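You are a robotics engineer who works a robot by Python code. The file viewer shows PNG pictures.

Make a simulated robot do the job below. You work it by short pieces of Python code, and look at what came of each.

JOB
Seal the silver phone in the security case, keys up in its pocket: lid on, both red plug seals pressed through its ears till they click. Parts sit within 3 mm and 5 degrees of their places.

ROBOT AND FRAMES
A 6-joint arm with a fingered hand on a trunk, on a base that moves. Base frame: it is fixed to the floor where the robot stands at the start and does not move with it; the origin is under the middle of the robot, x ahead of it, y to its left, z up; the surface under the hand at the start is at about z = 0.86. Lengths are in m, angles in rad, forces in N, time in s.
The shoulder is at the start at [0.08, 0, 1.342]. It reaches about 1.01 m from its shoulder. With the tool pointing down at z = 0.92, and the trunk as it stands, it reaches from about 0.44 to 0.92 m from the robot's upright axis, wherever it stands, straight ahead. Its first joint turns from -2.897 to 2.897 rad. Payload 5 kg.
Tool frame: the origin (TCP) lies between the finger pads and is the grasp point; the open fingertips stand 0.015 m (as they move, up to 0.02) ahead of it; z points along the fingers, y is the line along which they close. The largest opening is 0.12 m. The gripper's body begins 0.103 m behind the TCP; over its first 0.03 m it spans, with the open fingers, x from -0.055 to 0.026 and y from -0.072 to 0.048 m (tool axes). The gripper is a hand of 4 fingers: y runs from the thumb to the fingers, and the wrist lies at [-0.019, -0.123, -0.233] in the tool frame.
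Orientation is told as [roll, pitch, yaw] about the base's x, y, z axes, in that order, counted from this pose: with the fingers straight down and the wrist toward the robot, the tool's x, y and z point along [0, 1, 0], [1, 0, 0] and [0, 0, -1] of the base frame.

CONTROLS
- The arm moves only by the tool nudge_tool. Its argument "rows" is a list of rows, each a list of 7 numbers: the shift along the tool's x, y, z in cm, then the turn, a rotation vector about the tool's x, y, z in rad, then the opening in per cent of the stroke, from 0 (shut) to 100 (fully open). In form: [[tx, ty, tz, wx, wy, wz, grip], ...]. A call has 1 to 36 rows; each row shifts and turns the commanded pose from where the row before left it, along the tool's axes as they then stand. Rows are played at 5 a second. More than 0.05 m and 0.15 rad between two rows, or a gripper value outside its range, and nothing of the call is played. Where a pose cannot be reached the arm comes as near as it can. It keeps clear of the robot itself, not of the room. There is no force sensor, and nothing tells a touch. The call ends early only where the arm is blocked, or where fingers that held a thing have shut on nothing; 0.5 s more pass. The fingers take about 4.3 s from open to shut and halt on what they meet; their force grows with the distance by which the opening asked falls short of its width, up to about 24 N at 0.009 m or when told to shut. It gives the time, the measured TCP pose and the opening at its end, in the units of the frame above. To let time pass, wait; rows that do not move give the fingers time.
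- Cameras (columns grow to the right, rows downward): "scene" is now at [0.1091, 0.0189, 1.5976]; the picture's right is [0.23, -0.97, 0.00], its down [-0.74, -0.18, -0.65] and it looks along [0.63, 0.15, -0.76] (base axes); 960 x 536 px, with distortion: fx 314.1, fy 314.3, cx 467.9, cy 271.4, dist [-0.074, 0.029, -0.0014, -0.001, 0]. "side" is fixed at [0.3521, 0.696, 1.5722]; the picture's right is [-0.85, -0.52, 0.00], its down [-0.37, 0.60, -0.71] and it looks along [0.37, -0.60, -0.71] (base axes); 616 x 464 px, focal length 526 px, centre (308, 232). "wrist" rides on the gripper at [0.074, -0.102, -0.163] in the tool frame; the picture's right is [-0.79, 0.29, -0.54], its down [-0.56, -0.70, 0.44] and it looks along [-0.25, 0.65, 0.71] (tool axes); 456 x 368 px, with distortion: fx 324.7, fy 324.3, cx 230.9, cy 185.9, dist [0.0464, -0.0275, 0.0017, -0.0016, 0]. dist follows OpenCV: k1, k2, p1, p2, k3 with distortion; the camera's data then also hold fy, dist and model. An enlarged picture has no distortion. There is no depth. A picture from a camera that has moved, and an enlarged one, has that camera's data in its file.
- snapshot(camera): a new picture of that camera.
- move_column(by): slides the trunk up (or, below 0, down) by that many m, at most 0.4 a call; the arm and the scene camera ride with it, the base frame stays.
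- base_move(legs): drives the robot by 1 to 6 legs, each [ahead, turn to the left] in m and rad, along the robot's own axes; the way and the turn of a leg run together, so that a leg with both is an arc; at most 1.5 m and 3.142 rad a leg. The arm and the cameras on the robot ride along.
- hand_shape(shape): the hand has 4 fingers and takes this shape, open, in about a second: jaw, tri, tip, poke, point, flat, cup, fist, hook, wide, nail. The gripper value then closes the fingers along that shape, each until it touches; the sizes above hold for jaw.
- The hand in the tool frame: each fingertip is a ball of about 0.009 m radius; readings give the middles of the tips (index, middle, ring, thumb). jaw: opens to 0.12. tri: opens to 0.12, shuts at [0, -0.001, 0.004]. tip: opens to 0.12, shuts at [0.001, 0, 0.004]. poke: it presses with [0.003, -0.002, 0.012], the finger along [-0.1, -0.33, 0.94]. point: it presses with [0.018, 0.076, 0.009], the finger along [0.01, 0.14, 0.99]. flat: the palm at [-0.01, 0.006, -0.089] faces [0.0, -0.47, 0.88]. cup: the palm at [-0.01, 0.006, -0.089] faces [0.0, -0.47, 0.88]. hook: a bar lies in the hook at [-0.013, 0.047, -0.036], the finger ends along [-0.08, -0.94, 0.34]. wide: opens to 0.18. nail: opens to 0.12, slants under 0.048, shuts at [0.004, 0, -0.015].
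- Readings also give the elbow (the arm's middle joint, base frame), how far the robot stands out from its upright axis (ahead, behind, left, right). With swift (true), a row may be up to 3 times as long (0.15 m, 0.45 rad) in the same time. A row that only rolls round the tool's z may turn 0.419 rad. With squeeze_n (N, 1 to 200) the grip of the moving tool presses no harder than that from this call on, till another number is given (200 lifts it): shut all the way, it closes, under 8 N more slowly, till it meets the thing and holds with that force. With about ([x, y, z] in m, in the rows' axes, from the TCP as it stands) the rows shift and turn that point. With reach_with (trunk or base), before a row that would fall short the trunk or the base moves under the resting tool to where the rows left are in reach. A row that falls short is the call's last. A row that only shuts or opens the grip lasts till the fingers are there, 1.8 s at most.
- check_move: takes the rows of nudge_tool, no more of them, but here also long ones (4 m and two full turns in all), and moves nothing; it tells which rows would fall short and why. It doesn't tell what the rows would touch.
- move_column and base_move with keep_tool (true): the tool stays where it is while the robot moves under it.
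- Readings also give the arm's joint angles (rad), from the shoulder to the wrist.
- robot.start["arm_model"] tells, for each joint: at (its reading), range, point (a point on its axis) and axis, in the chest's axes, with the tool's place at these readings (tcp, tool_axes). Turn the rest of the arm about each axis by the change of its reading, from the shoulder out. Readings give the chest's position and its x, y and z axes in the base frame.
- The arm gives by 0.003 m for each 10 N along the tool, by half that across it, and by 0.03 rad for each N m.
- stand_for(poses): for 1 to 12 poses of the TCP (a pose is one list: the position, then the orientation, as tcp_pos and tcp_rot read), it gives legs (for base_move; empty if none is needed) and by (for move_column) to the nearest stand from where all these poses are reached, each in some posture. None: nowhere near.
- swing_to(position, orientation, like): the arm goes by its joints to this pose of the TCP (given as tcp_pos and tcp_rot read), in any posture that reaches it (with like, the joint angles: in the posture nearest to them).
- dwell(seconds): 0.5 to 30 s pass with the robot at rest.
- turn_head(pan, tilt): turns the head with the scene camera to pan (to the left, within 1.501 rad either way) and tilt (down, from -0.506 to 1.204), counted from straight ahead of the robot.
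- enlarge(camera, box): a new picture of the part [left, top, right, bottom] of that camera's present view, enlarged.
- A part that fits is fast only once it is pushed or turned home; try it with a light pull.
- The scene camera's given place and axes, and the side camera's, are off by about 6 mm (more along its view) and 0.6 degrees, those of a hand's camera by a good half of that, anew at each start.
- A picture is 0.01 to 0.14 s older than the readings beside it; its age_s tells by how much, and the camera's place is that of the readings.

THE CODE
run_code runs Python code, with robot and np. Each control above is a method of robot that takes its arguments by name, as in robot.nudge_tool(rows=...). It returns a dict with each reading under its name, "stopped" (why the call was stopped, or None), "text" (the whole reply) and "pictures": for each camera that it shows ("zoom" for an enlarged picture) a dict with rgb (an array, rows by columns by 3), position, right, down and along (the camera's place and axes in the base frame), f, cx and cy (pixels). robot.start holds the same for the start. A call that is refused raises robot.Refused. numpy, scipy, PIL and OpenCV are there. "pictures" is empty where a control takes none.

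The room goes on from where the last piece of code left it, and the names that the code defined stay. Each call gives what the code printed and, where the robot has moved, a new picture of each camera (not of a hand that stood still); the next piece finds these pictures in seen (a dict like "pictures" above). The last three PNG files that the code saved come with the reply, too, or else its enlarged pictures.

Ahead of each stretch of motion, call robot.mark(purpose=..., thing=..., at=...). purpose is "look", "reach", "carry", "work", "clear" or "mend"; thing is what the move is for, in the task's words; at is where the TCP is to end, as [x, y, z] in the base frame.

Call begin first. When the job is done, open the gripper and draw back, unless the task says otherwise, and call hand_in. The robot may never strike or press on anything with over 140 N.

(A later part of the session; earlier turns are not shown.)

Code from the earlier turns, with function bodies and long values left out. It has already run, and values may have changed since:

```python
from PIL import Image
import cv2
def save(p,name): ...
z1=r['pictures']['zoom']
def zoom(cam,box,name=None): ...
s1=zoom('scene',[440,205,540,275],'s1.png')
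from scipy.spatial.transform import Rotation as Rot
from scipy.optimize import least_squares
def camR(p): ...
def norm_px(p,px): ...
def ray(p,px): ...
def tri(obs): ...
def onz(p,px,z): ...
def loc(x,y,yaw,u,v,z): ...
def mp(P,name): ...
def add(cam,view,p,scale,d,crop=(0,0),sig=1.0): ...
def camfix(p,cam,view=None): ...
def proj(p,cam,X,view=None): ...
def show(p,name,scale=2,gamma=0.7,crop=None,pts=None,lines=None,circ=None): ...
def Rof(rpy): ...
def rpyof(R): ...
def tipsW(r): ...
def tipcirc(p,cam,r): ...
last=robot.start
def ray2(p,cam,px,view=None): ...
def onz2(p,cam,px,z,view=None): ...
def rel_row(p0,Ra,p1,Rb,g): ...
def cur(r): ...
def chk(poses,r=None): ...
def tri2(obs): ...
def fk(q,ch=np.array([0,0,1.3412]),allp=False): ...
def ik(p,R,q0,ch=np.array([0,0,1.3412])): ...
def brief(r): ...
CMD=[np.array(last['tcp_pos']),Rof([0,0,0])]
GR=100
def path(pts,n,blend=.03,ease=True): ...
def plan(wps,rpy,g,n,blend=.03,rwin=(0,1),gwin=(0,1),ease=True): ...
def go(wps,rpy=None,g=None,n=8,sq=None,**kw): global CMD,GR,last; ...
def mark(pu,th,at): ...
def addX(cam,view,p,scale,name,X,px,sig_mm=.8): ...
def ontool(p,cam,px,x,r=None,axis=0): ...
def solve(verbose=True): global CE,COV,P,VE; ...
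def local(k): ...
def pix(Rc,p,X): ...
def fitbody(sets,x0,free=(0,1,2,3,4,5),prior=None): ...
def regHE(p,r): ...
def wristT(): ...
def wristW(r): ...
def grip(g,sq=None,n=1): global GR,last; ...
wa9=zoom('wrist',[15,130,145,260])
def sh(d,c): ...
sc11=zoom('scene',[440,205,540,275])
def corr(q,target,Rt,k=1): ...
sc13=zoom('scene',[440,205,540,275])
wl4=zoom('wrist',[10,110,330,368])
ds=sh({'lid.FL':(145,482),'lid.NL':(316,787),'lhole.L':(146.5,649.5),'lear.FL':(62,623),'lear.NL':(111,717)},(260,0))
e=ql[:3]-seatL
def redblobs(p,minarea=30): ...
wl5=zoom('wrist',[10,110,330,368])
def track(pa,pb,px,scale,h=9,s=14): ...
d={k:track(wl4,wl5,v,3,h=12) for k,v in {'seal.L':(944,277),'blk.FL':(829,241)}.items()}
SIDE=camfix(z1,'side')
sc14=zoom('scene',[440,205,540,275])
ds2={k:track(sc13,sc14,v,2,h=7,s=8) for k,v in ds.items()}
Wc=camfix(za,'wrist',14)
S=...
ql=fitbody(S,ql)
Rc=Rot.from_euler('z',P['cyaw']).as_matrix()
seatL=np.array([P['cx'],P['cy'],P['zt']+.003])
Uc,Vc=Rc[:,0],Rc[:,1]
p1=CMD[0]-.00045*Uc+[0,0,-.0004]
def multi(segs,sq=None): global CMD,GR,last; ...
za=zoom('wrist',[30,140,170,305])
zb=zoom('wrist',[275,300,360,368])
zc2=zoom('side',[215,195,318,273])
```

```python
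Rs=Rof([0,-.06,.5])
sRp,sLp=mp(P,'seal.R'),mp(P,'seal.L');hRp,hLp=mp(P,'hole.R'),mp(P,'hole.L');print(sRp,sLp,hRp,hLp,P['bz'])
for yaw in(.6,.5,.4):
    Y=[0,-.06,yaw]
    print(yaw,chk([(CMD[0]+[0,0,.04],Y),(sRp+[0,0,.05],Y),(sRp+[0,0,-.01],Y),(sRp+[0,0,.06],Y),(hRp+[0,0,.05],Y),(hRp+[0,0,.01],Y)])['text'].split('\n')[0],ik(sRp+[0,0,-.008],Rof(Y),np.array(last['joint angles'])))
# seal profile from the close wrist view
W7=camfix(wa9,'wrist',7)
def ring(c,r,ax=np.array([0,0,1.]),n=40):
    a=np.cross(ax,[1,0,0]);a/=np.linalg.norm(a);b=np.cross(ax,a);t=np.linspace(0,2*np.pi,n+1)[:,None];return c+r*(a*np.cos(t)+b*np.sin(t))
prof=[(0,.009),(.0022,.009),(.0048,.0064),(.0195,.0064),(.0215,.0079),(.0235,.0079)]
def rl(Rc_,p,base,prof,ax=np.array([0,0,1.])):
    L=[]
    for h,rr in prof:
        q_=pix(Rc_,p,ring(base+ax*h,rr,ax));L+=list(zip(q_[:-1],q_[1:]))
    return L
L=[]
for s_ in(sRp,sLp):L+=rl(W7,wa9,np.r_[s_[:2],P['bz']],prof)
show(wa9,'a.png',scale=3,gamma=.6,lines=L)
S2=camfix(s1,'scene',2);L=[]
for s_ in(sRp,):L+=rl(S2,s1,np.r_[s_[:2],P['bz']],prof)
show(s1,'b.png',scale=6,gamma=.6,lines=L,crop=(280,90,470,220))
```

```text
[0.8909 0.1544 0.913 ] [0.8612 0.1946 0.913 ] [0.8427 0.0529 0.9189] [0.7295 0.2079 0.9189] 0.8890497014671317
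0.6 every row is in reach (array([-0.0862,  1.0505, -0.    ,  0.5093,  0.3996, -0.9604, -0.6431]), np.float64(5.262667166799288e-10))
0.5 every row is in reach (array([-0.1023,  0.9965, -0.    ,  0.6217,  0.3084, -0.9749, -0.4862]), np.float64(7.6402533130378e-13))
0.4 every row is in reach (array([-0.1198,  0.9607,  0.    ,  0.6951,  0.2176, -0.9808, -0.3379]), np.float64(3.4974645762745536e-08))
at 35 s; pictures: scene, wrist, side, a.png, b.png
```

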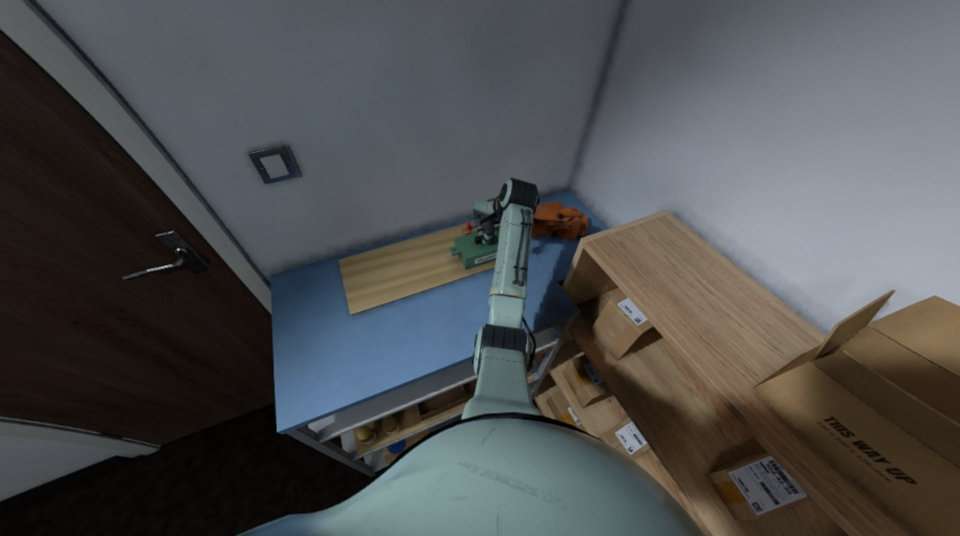

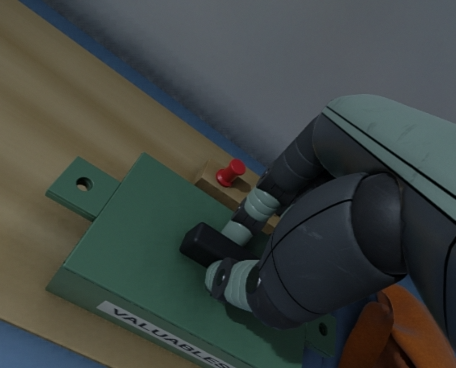

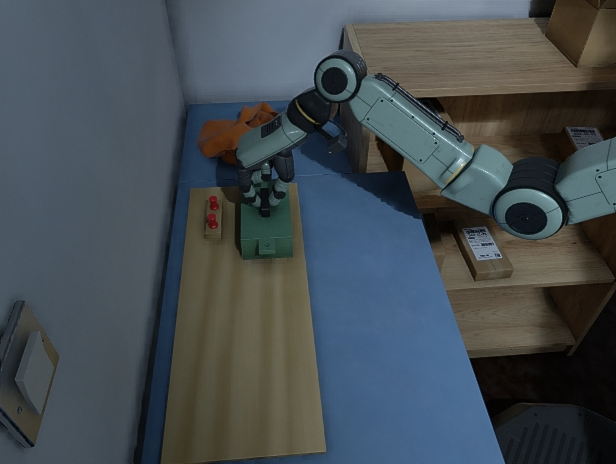

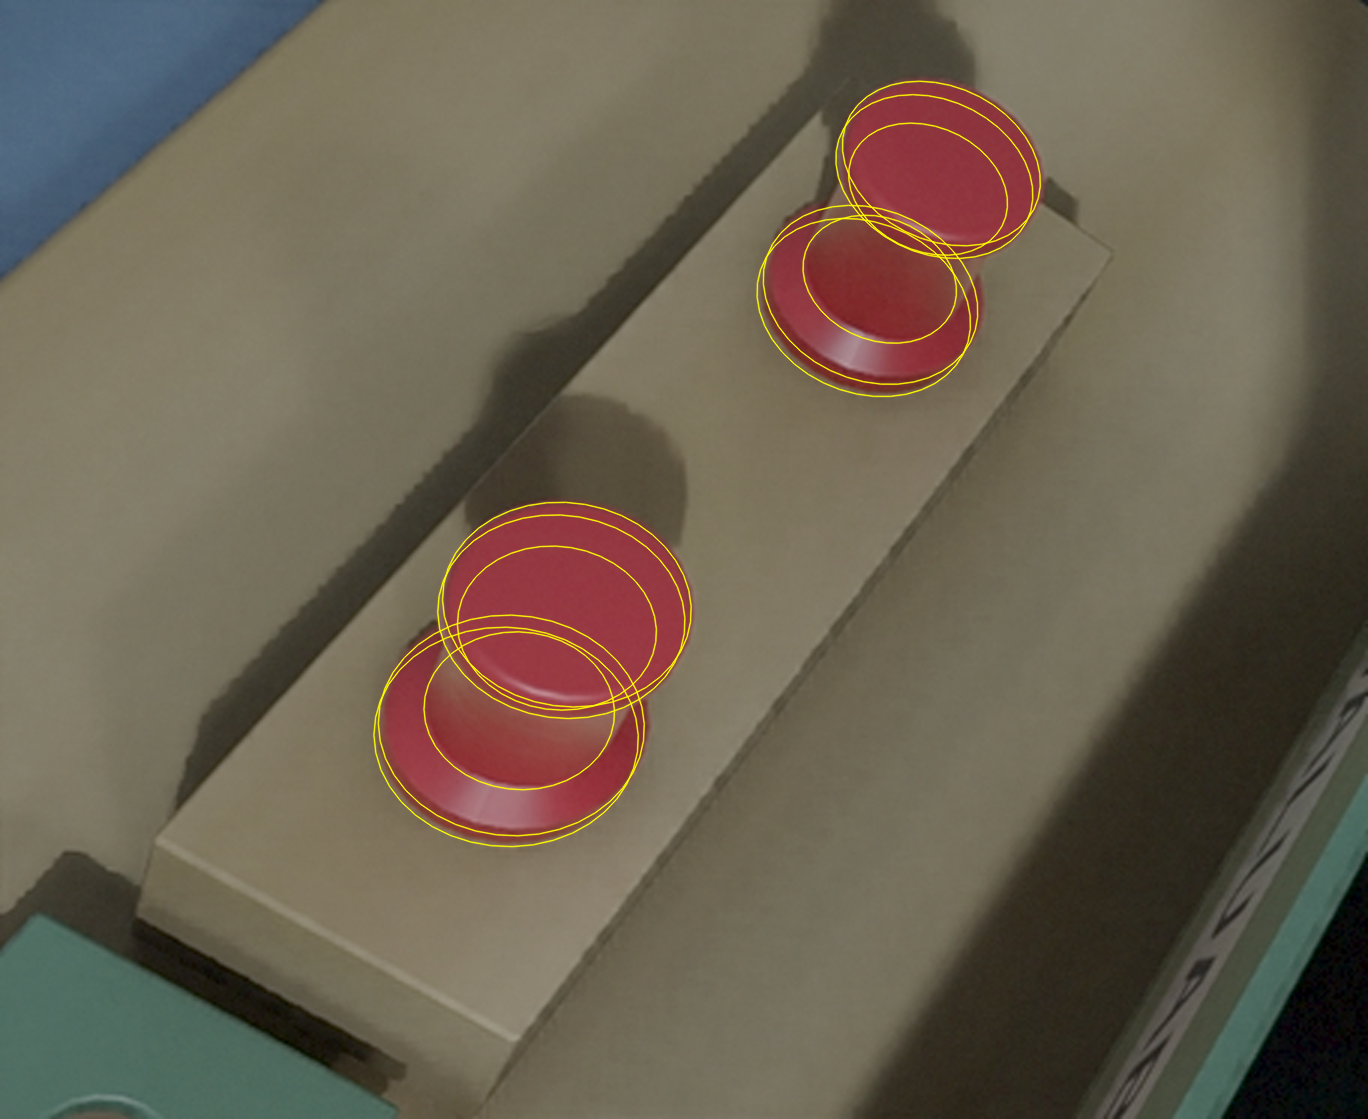

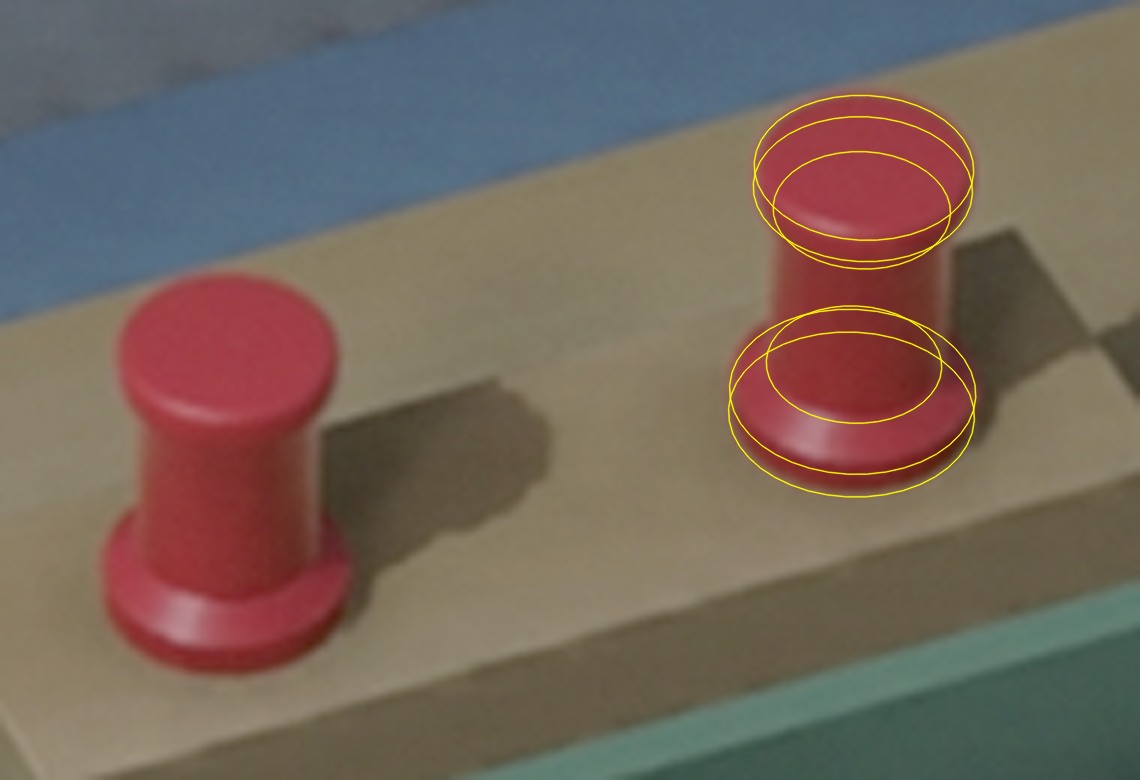

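```python
Rs=Rof([0,-.06,.55])
off=np.array([.0008,.0,-.0013])
midS=np.array([.0008,0,.0043])
pgR=np.r_[sRp[:2],P['bz']+.0132]-Rs@midS
mark('work','lid',CMD[0]+[0,0,-.002])
r=go([CMD[0]+[0,0,-.002]],None,0,n=2)
mark('clear','lid',CMD[0])
r=grip(21)
mark('reach','red plug seal',pgR)
r=go([CMD[0]+[0,0,.04],pgR-off+[0,0,.068],pgR-off+[0,0,.024]],Rs,21,n=13,blend=.02,rwin=(.15,.9))
sb=zoom('side',[170,150,300,260]);show(sb,'a.png',gamma=.6,circ=tipcirc(sb,'side',last))
ws=zoom('wrist',[90,170,310,368]);show(ws,'b.png',scale=3,gamma=.6,circ=tipcirc(ws,'wrist',last));regHE(ws,last)
sc15=zoom('scene',[440,195,540,265]);show(sc15,'c.png',scale=2,gamma=.6,crop=(130,0,830,538),circ=tipcirc(sc15,'scene',last))
```

```text
t 35.4 stopped None pos [0.7836, 0.1298, 0.9395] rot [-0.008, -0.022, 0.612] w 0.0101 
 tips [[0.002, 0.0147, 0.0056], [-0.0002, -0.014, 0.0029]] q [-0.07, 0.693, 0.0, 1.342, 0.323, -1.442, -0.487] chest [0.0004, 0.0006, 1.3412]
 cmd [0.7831 0.1303 0.9391] [-0.0061 -0.0163  0.609 ] err mm [ 0.5076 -0.4733  0.3901]
t 36.9 stopped None pos [0.7844, 0.1289, 0.9371] rot [-0.008, -0.02, 0.612] w 0.0248 
 tips [[0.0009, 0.0219, 0.005], [-0.0002, -0.0225, 0.0031]] q [-0.07, 0.691, 0.0, 1.337, 0.323, -1.438, -0.489] chest [0.0003, 0.0005, 1.3412]
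t 40.0 stopped None pos [0.891, 0.1536, 0.9315] rot [0.002, -0.061, 0.555] w 0.0248 
 tips [[0.0009, 0.0219, 0.005], [-0.0002, -0.0225, 0.0031]] q [-0.093, 1.014, 0.0, 0.663, 0.34, -1.051, -0.534] chest [0.0004, 0.0006, 1.3412]
 cmd [0.8903 0.1536 0.9318] [-0.   -0.06  0.55] err mm [ 0.7121 -0.0073 -0.342 ]
at 40 s; pictures: scene, wrist, side, a.png, b.png, c.png
```

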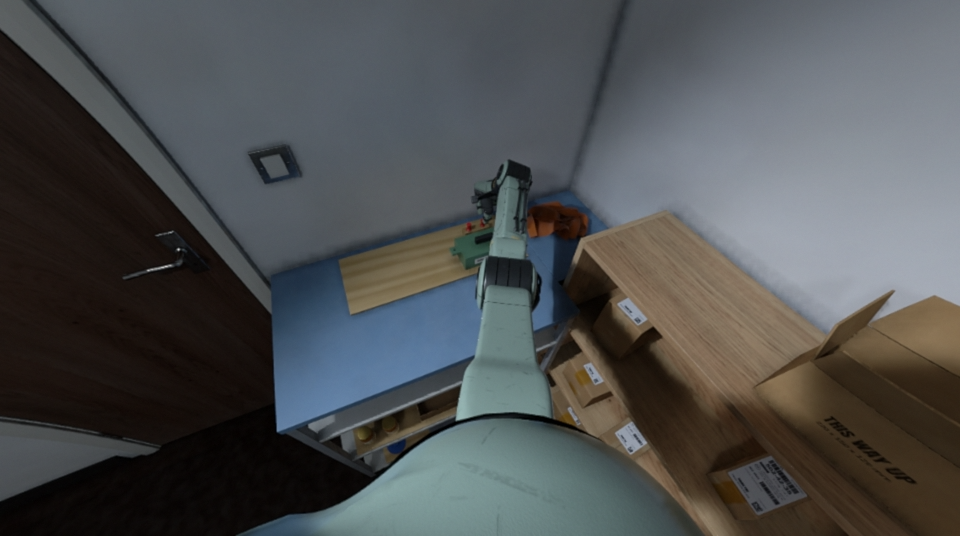

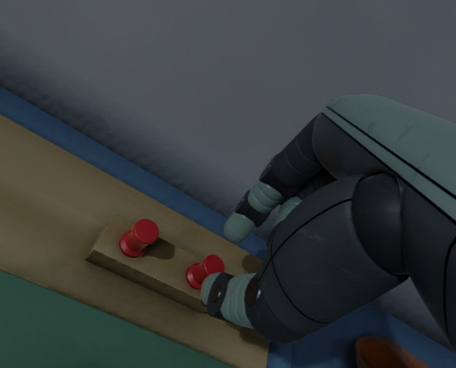

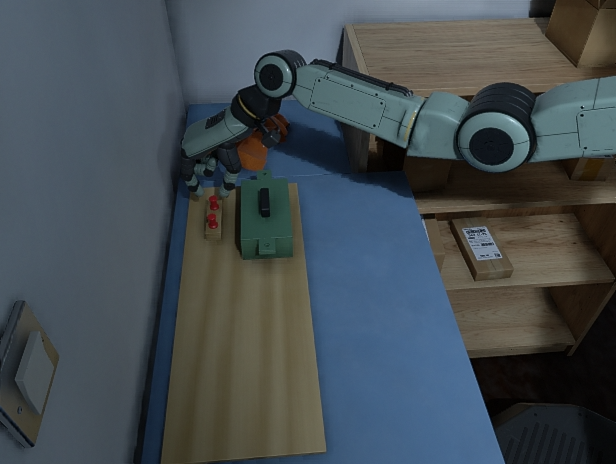

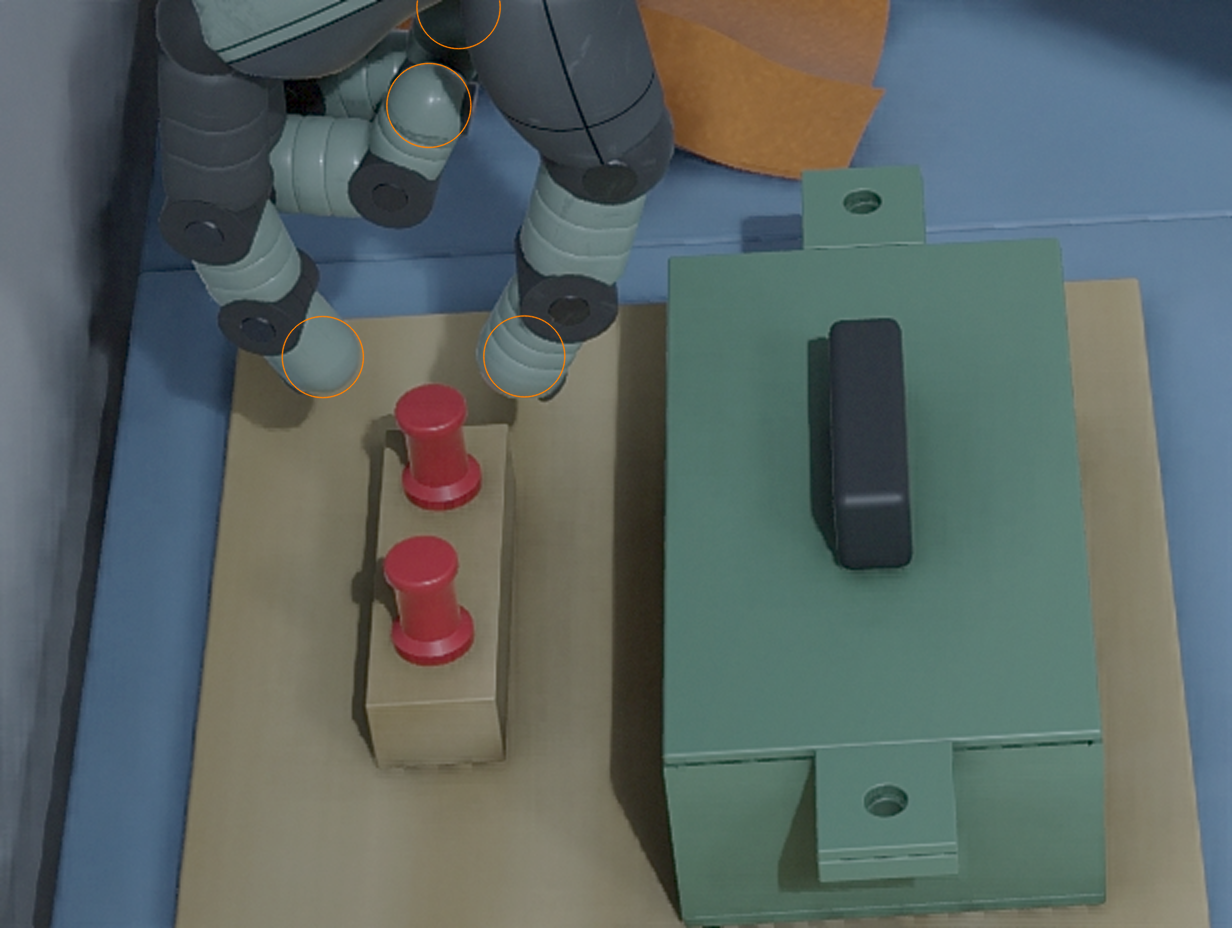

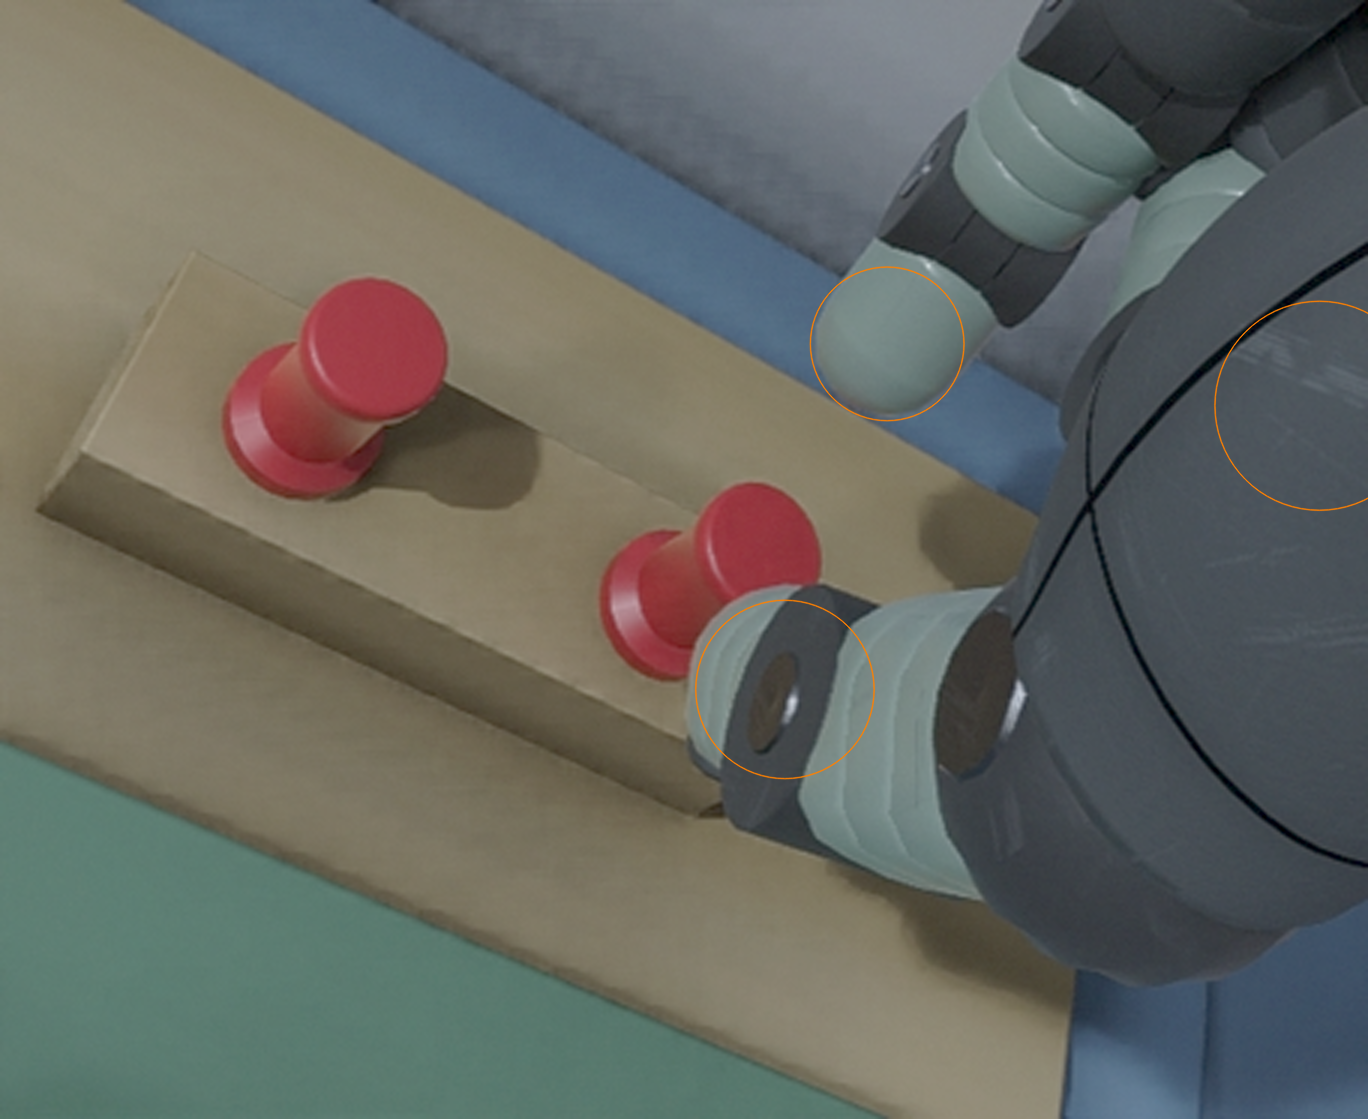

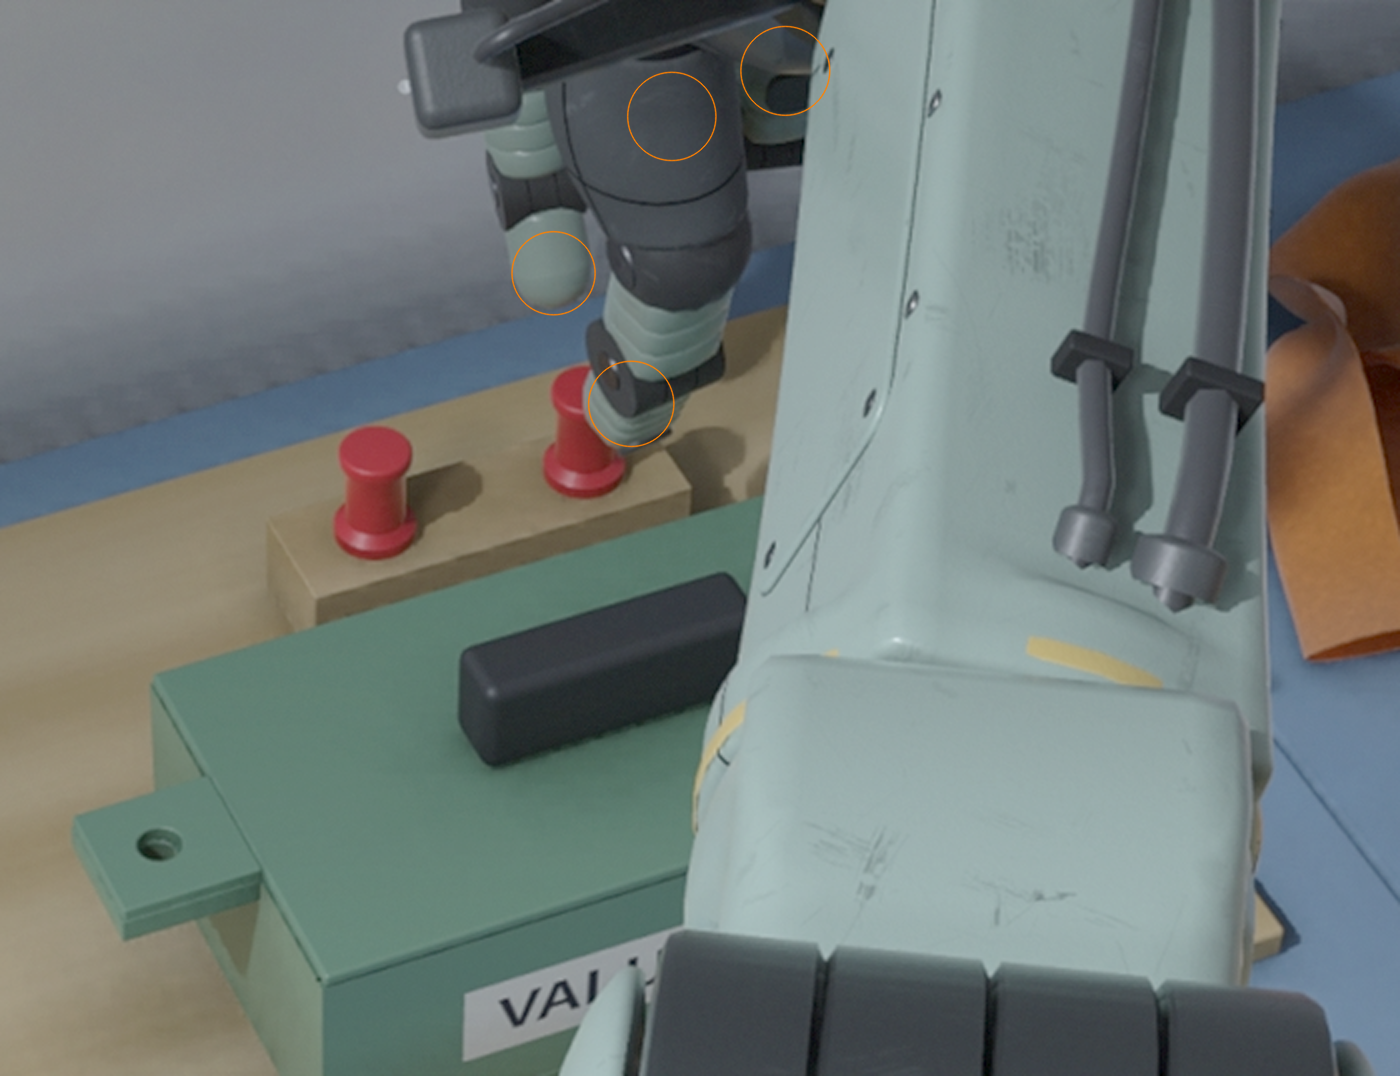

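```python
r15=last
d15={'seal.L':(376,346),'seal.R':(763,548),'blk.FL':(195,251),'blk.NL':(84,450),'blkb.NL':(38,510),'blkb.NR':(698,816)}
add('wrist',15,ws,3,d15,sig=.7)
addX('wrist',15,ws,3,'t12',tipsW(last)[0],(890,341),1.0)
addX('side',0,sb,2,'t13',tipsW(last)[0],(322,355),1)
solve(False);SIDE=camfix(z1,'side');print(VE[15],CE['wrist'])
sRp,sLp=mp(P,'seal.R'),mp(P,'seal.L');hRp,hLp=mp(P,'hole.R'),mp(P,'hole.L')
def toolFromCam(Wc):
    A,o=wristT();R=Wc[0]@A.T;return Wc[1]-R@o,R
t,R=toolFromCam(camfix(ws,'wrist',15));print(t,rpyof(R),last['tcp_pos'],CMD[0])
Ry=Rot.from_euler('z',.55).as_matrix()
print('tips rel seal top (cam)',(t+np.array(last['fingertips'])[[0,3]]@R.T-sRp)@Ry)
print('tips rel seal top (read)',(tipsW(last)[[0,3]]-sRp)@Ry)
add('scene',16,sc15,2,{'seal.L':(375.5,448.5),'blk.FL':(266,522),'blk.NL':(316,598),'blk.NR':(691,488)},crop=(130,0))
solve(False);SIDE=camfix(z1,'side')
X,e=tri2([(ws,'wrist',(890/3,341/3),15),(sb,'side',(161,177.5)),(sc15,'scene',(130+551/2,271/2),16)]);print((X-sRp)@Ry,e)
X,e=tri2([(ws,'wrist',(783/3,684/3),15),(sb,'side',(521/2,354/2)),(sc15,'scene',(130+629/2,405/2),16)]);print((X-sRp)@Ry,e)
```

```text
[ 0.0003 -0.0003 -0.0002  0.0003 -0.001  -0.0001] [-0.0018 -0.0002  0.0006  0.0056  0.0007 -0.0033]
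[0.8916 0.1539 0.9315] [ 0.0016 -0.0615  0.5524] [0.891, 0.1536, 0.9315] [0.8903 0.1536 0.9318]
tips rel seal top (cam) [[ 0.0226  0.0003  0.0153]
 [-0.0218 -0.0009  0.0145]]
tips rel seal top (read) [[ 0.022   0.0004  0.0153]
 [-0.0225 -0.0009  0.0145]]
[0.0218 0.0008 0.0162] [0.248  0.0486 0.2144]
[-0.0221 -0.0007  0.0145] [0.3184 0.5859 0.6192]
at 40 s; pictures: none, as the robot has not moved
```

```python
r=go([CMD[0]+Ry@np.array([-.0002,-.0002,-.026])],None,21,n=5)
r=grip(0,sq=16)
sb=zoom('side',[165,165,268,243]);show(sb,'a.png',gamma=.6,circ=tipcirc(sb,'side',last))
ws2=zoom('wrist',[90,170,310,368]);show(ws2,'b.png',scale=3,gamma=.6,circ=tipcirc(ws2,'wrist',last));regHE(ws2,last)
sc17=zoom('scene',[440,195,540,265]);show(sc17,'c.png',scale=3,gamma=.6,crop=(250,80,600,340),circ=tipcirc(sc17,'scene',last))
```

```text
t 41.2 stopped None pos [0.8913, 0.1538, 0.9061] rot [0.002, -0.061, 0.555] w 0.0248 
 tips [[0.0009, 0.0219, 0.005], [-0.0002, -0.0225, 0.0031]] q [-0.093, 1.023, 0.0, 0.569, 0.36, -0.97, -0.569] chest [0.0004, 0.0005, 1.3412]
 cmd [0.8902 0.1533 0.9058] [-0.   -0.06  0.55] err mm [1.0781 0.4677 0.258 ]
t 42.7 stopped None pos [0.8906, 0.1544, 0.9053] rot [0.001, -0.063, 0.552] w 0.0074 
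 tips [[0.0042, 0.01, 0.0059], [-0.0006, -0.0151, 0.0032]] q [-0.093, 1.018, 0.0, 0.578, 0.358, -0.972, -0.567] chest [0.0005, 0.0007, 1.3412]
at 43 s; pictures: scene, wrist, side, a.png, b.png, c.png
```

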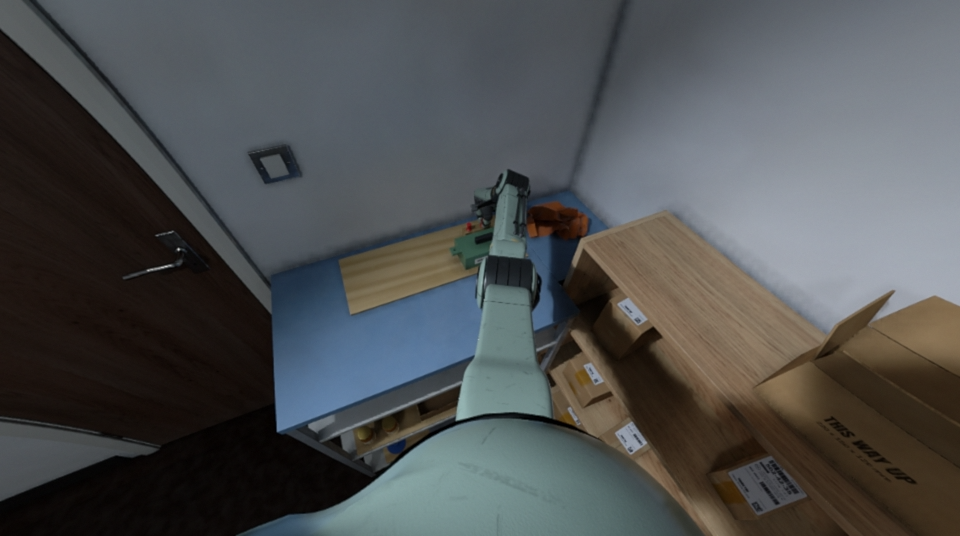

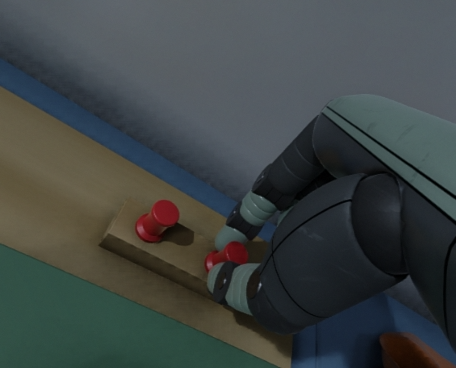

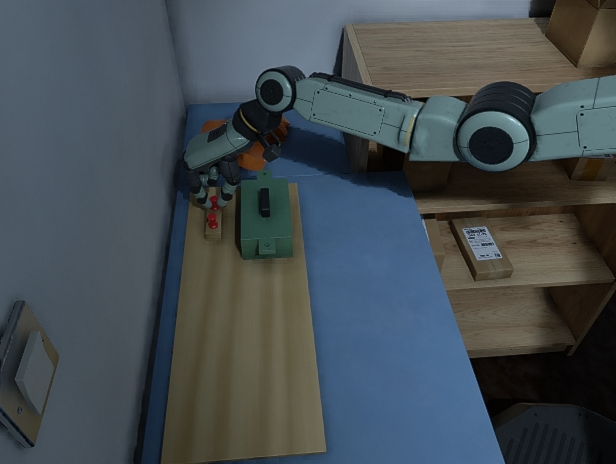

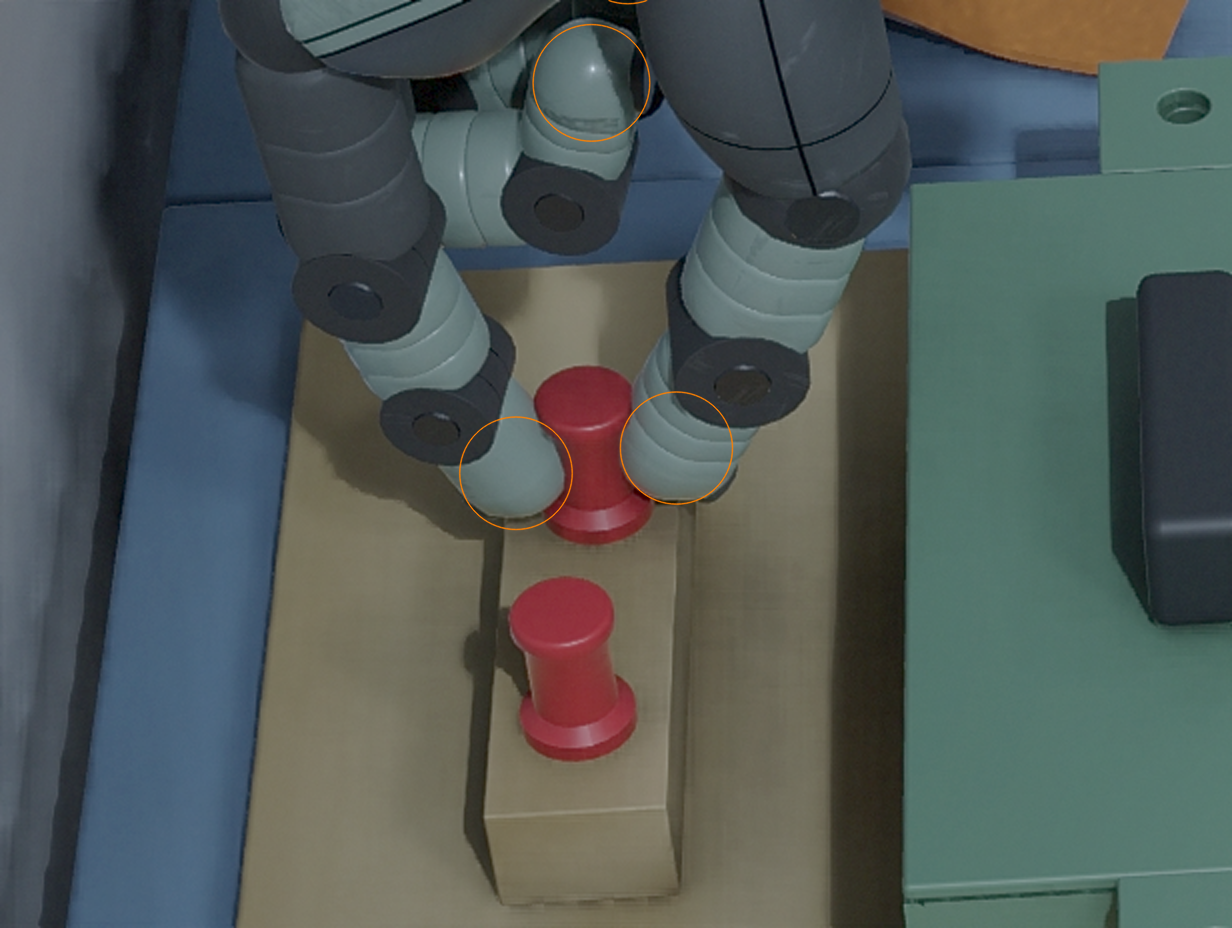

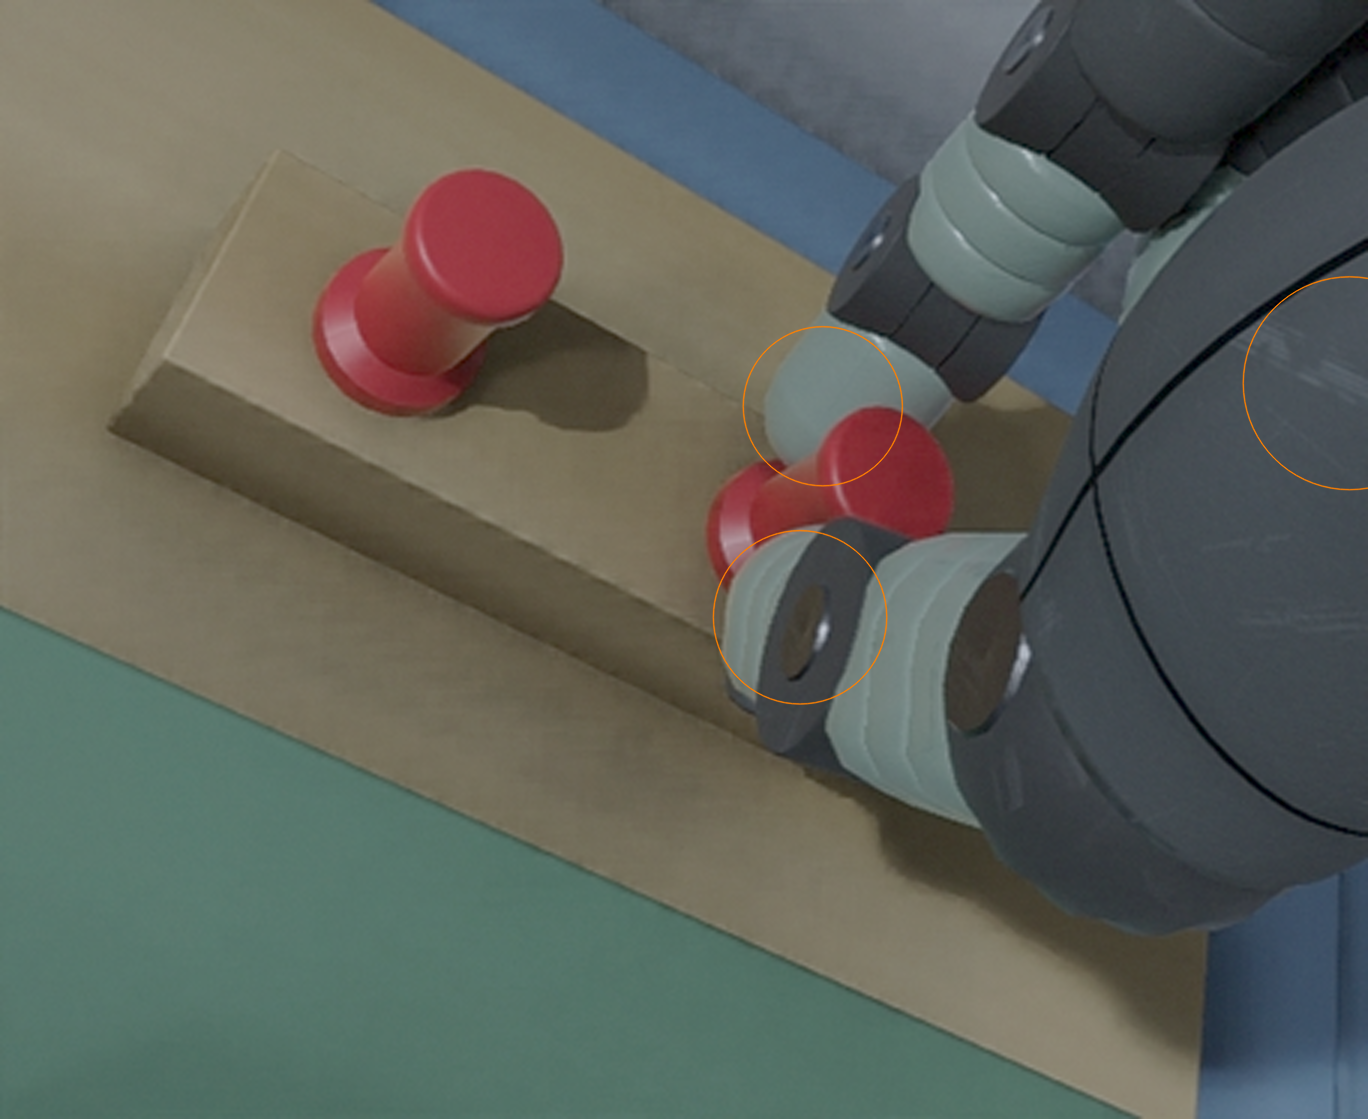

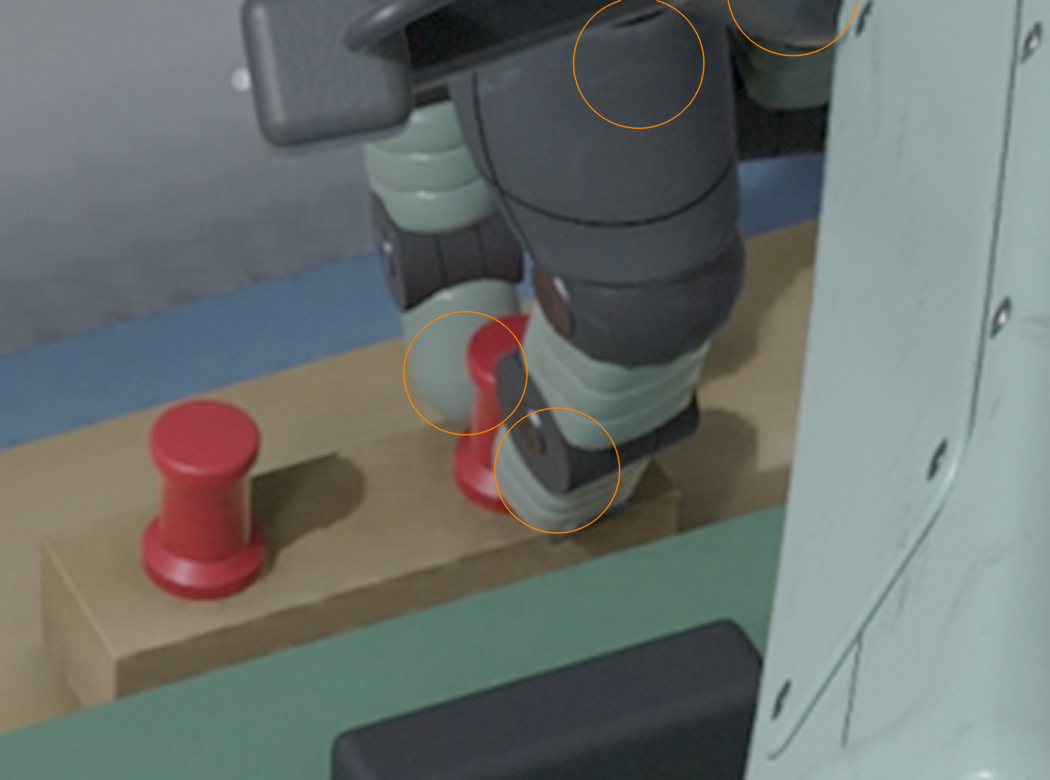

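```python
r17=last
def sealcontour(p,roi,up=3):
    im=cv2.resize(p['rgb'],None,fx=up,fy=up,interpolation=cv2.INTER_CUBIC).astype(np.float32);im=cv2.GaussianBlur(im,(0,0),1.2)
    red=(im[...,0]-im[...,1])/(im[...,0]+im[...,1]+6)
    m=((red>.27)&(im[...,2]>.75*im[...,1])).astype(np.uint8)
    k=np.zeros_like(m);cv2.circle(k,(int(roi[0]*up),int(roi[1]*up)),int(roi[2]*up),1,-1);m=cv2.morphologyEx(m*k,cv2.MORPH_CLOSE,np.ones((5,5),np.uint8))
    cs_,_=cv2.findContours(m,cv2.RETR_EXTERNAL,cv2.CHAIN_APPROX_NONE)
    pts=np.vstack([c[:,0] for c in cs_ if cv2.contourArea(c)>60*up]);return (pts[::max(1,len(pts)//150)]+.5)/up
PROF=[(0,.009),(.0021,.009),(.0046,.0064),(.0187,.0064),(.0207,.0079),(.0222,.0079),(.023,.0072)]
def fitseal(views,x0,prof=None,prior=(.003,.003,.003,.1,.1),draw=True):
    prof=np.array(prof or PROF);hs=np.unique(np.r_[np.linspace(prof[0,0],prof[-1,0],90),prof[:,0]]);rs=np.interp(hs,prof[:,0],prof[:,1]);x0=np.array(x0,float);D=[]
    for Rc_,p in views:
        c=x0[:3]+[0,0,.004];q_=pix(Rc_,p,c)[0];rad=.028*p['f']/((c-Rc_[1])@Rc_[0][:,2]);pts=sealcontour(p,(q_[0],q_[1],rad))
        d=np.c_[(pts-[p['cx'],p['cy']])/p['f'],np.ones(len(pts))]@Rc_[0].T;d/=np.linalg.norm(d,axis=1)[:,None];D.append((Rc_[1],d,pts,q_,rad))
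    def axis(x):a=np.array([x[3],x[4],1]);return a/np.linalg.norm(a)
    def sdist(x):
        a=axis(x);out=[]
        for o,d,_,_,_ in D:
            C=x[:3]+hs[:,None]*a;tt=((C-o)@a)[None]/(d@a)[:,None];X=o+tt[...,None]*d[:,None]-C[None];nr=np.linalg.norm(X,axis=2)
            dr=(X*d[:,None]).sum(2)/nr;da=np.abs(d@a)[:,None]
            out.append(((nr-rs)*da/np.sqrt(da**2+dr**2)).min(1))
        return out
    x=x0.copy()
    for th in(.0025,.0015,.0009,.0006,.0004,.0003):
        s=np.concatenate(sdist(x));w=np.where(s>0,1/np.sqrt(1+(s/(3*th))**2),np.exp(-(s/th)**2))
        so=least_squares(lambda y:np.r_[np.concatenate(sdist(y))*w/.0006,(y-x0)/prior],x,x_scale=[.001]*3+[.05]*2);x=so.x
    print('seal base',x[:3],'tilt',x[3:],'inl',[(int((np.abs(s)<.0003).sum()),int((s>.0003).sum()),len(s)) for s in sdist(x)])
    if draw:
        ims=[]
        for (Rc_,p),(o,d,pts,q_,rad) in zip(views,D):
            H,W=p['rgb'].shape[:2];x0_,y0_=int(np.clip(q_[0]-rad,0,max(0,W-2*rad))),int(np.clip(q_[1]-rad,0,max(0,H-2*rad)))
            show(p,'/tmp/t.jpg',scale=520/(2*int(rad)),gamma=.6,crop=(x0_,y0_,x0_+2*int(rad),y0_+2*int(rad)),lines=rl(Rc_,p,x[:3],[tuple(prof[i]) for i in sorted({0,1,len(prof)-7,len(prof)-6,len(prof)-2})],axis(x)))
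            a=np.array(Image.open('/tmp/t.jpg').resize((520,520)))
            show(p,'/tmp/t.jpg',scale=520/(2*int(rad)),gamma=.6,crop=(x0_,y0_,x0_+2*int(rad),y0_+2*int(rad)))
            ims.append(np.vstack([a,np.array(Image.open('/tmp/t.jpg').resize((520,520)))]))
        Image.fromarray(np.hstack(ims)).save('fit.png')
    return x,axis(x)
x17,a17=fitseal([(wristW(last),ws2)],np.r_[sRp[:2],P['bz']+.0008,0,0],prior=(.003,.003,.0003,.1,.1),draw=False)
t,R=cur(last);print('in tool',R.T@(x17[:3]-t))
lidtop=P['zt']+.003
inh=np.r_[sRp[:2],P['bz']+.0008]+Ry@np.array([-.0015,0,0])-CMD[0]
tgt=np.r_[hRp[:2],lidtop]-inh
mark('carry','red plug seal',tgt)
r=go([CMD[0]+[0,0,.072],tgt+[0,0,.04],tgt+[0,0,.025]],None,0,n=16,blend=.022,sq=12)
sb=zoom('side',[213,125,316,203]);show(sb,'a.png',gamma=.6)
ws3=zoom('wrist',[150,200,290,330]);show(ws3,'b.png',scale=3,gamma=.6);regHE(ws3,last)
sc18=zoom('scene',[465,195,565,265]);show(sc18,'c.png',scale=1.5,gamma=.6)
```

```text
seal base [0.8888 0.1544 0.8897] tilt [ 0.0284 -0.0233] inl [(88, 6, 184)]
in tool [ 0.0009 -0.0025  0.0155]
t 46.2 stopped None pos [0.8447, 0.0533, 0.9635] rot [0.002, -0.06, 0.553] w 0.005 
 tips [[0.0025, 0.0098, 0.0063], [0.0039, -0.0166, 0.0041]] q [0.054, 0.84, 0.0, 1.11, 0.389, -1.354, -0.572] chest [0.0003, 0.0005, 1.3412]
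 cmd [0.8432 0.0526 0.9637] [-0.   -0.06  0.55] err mm [ 1.5196  0.6569 -0.1542]
at 46 s; pictures: scene, wrist, side, a.png, b.png, c.png
```

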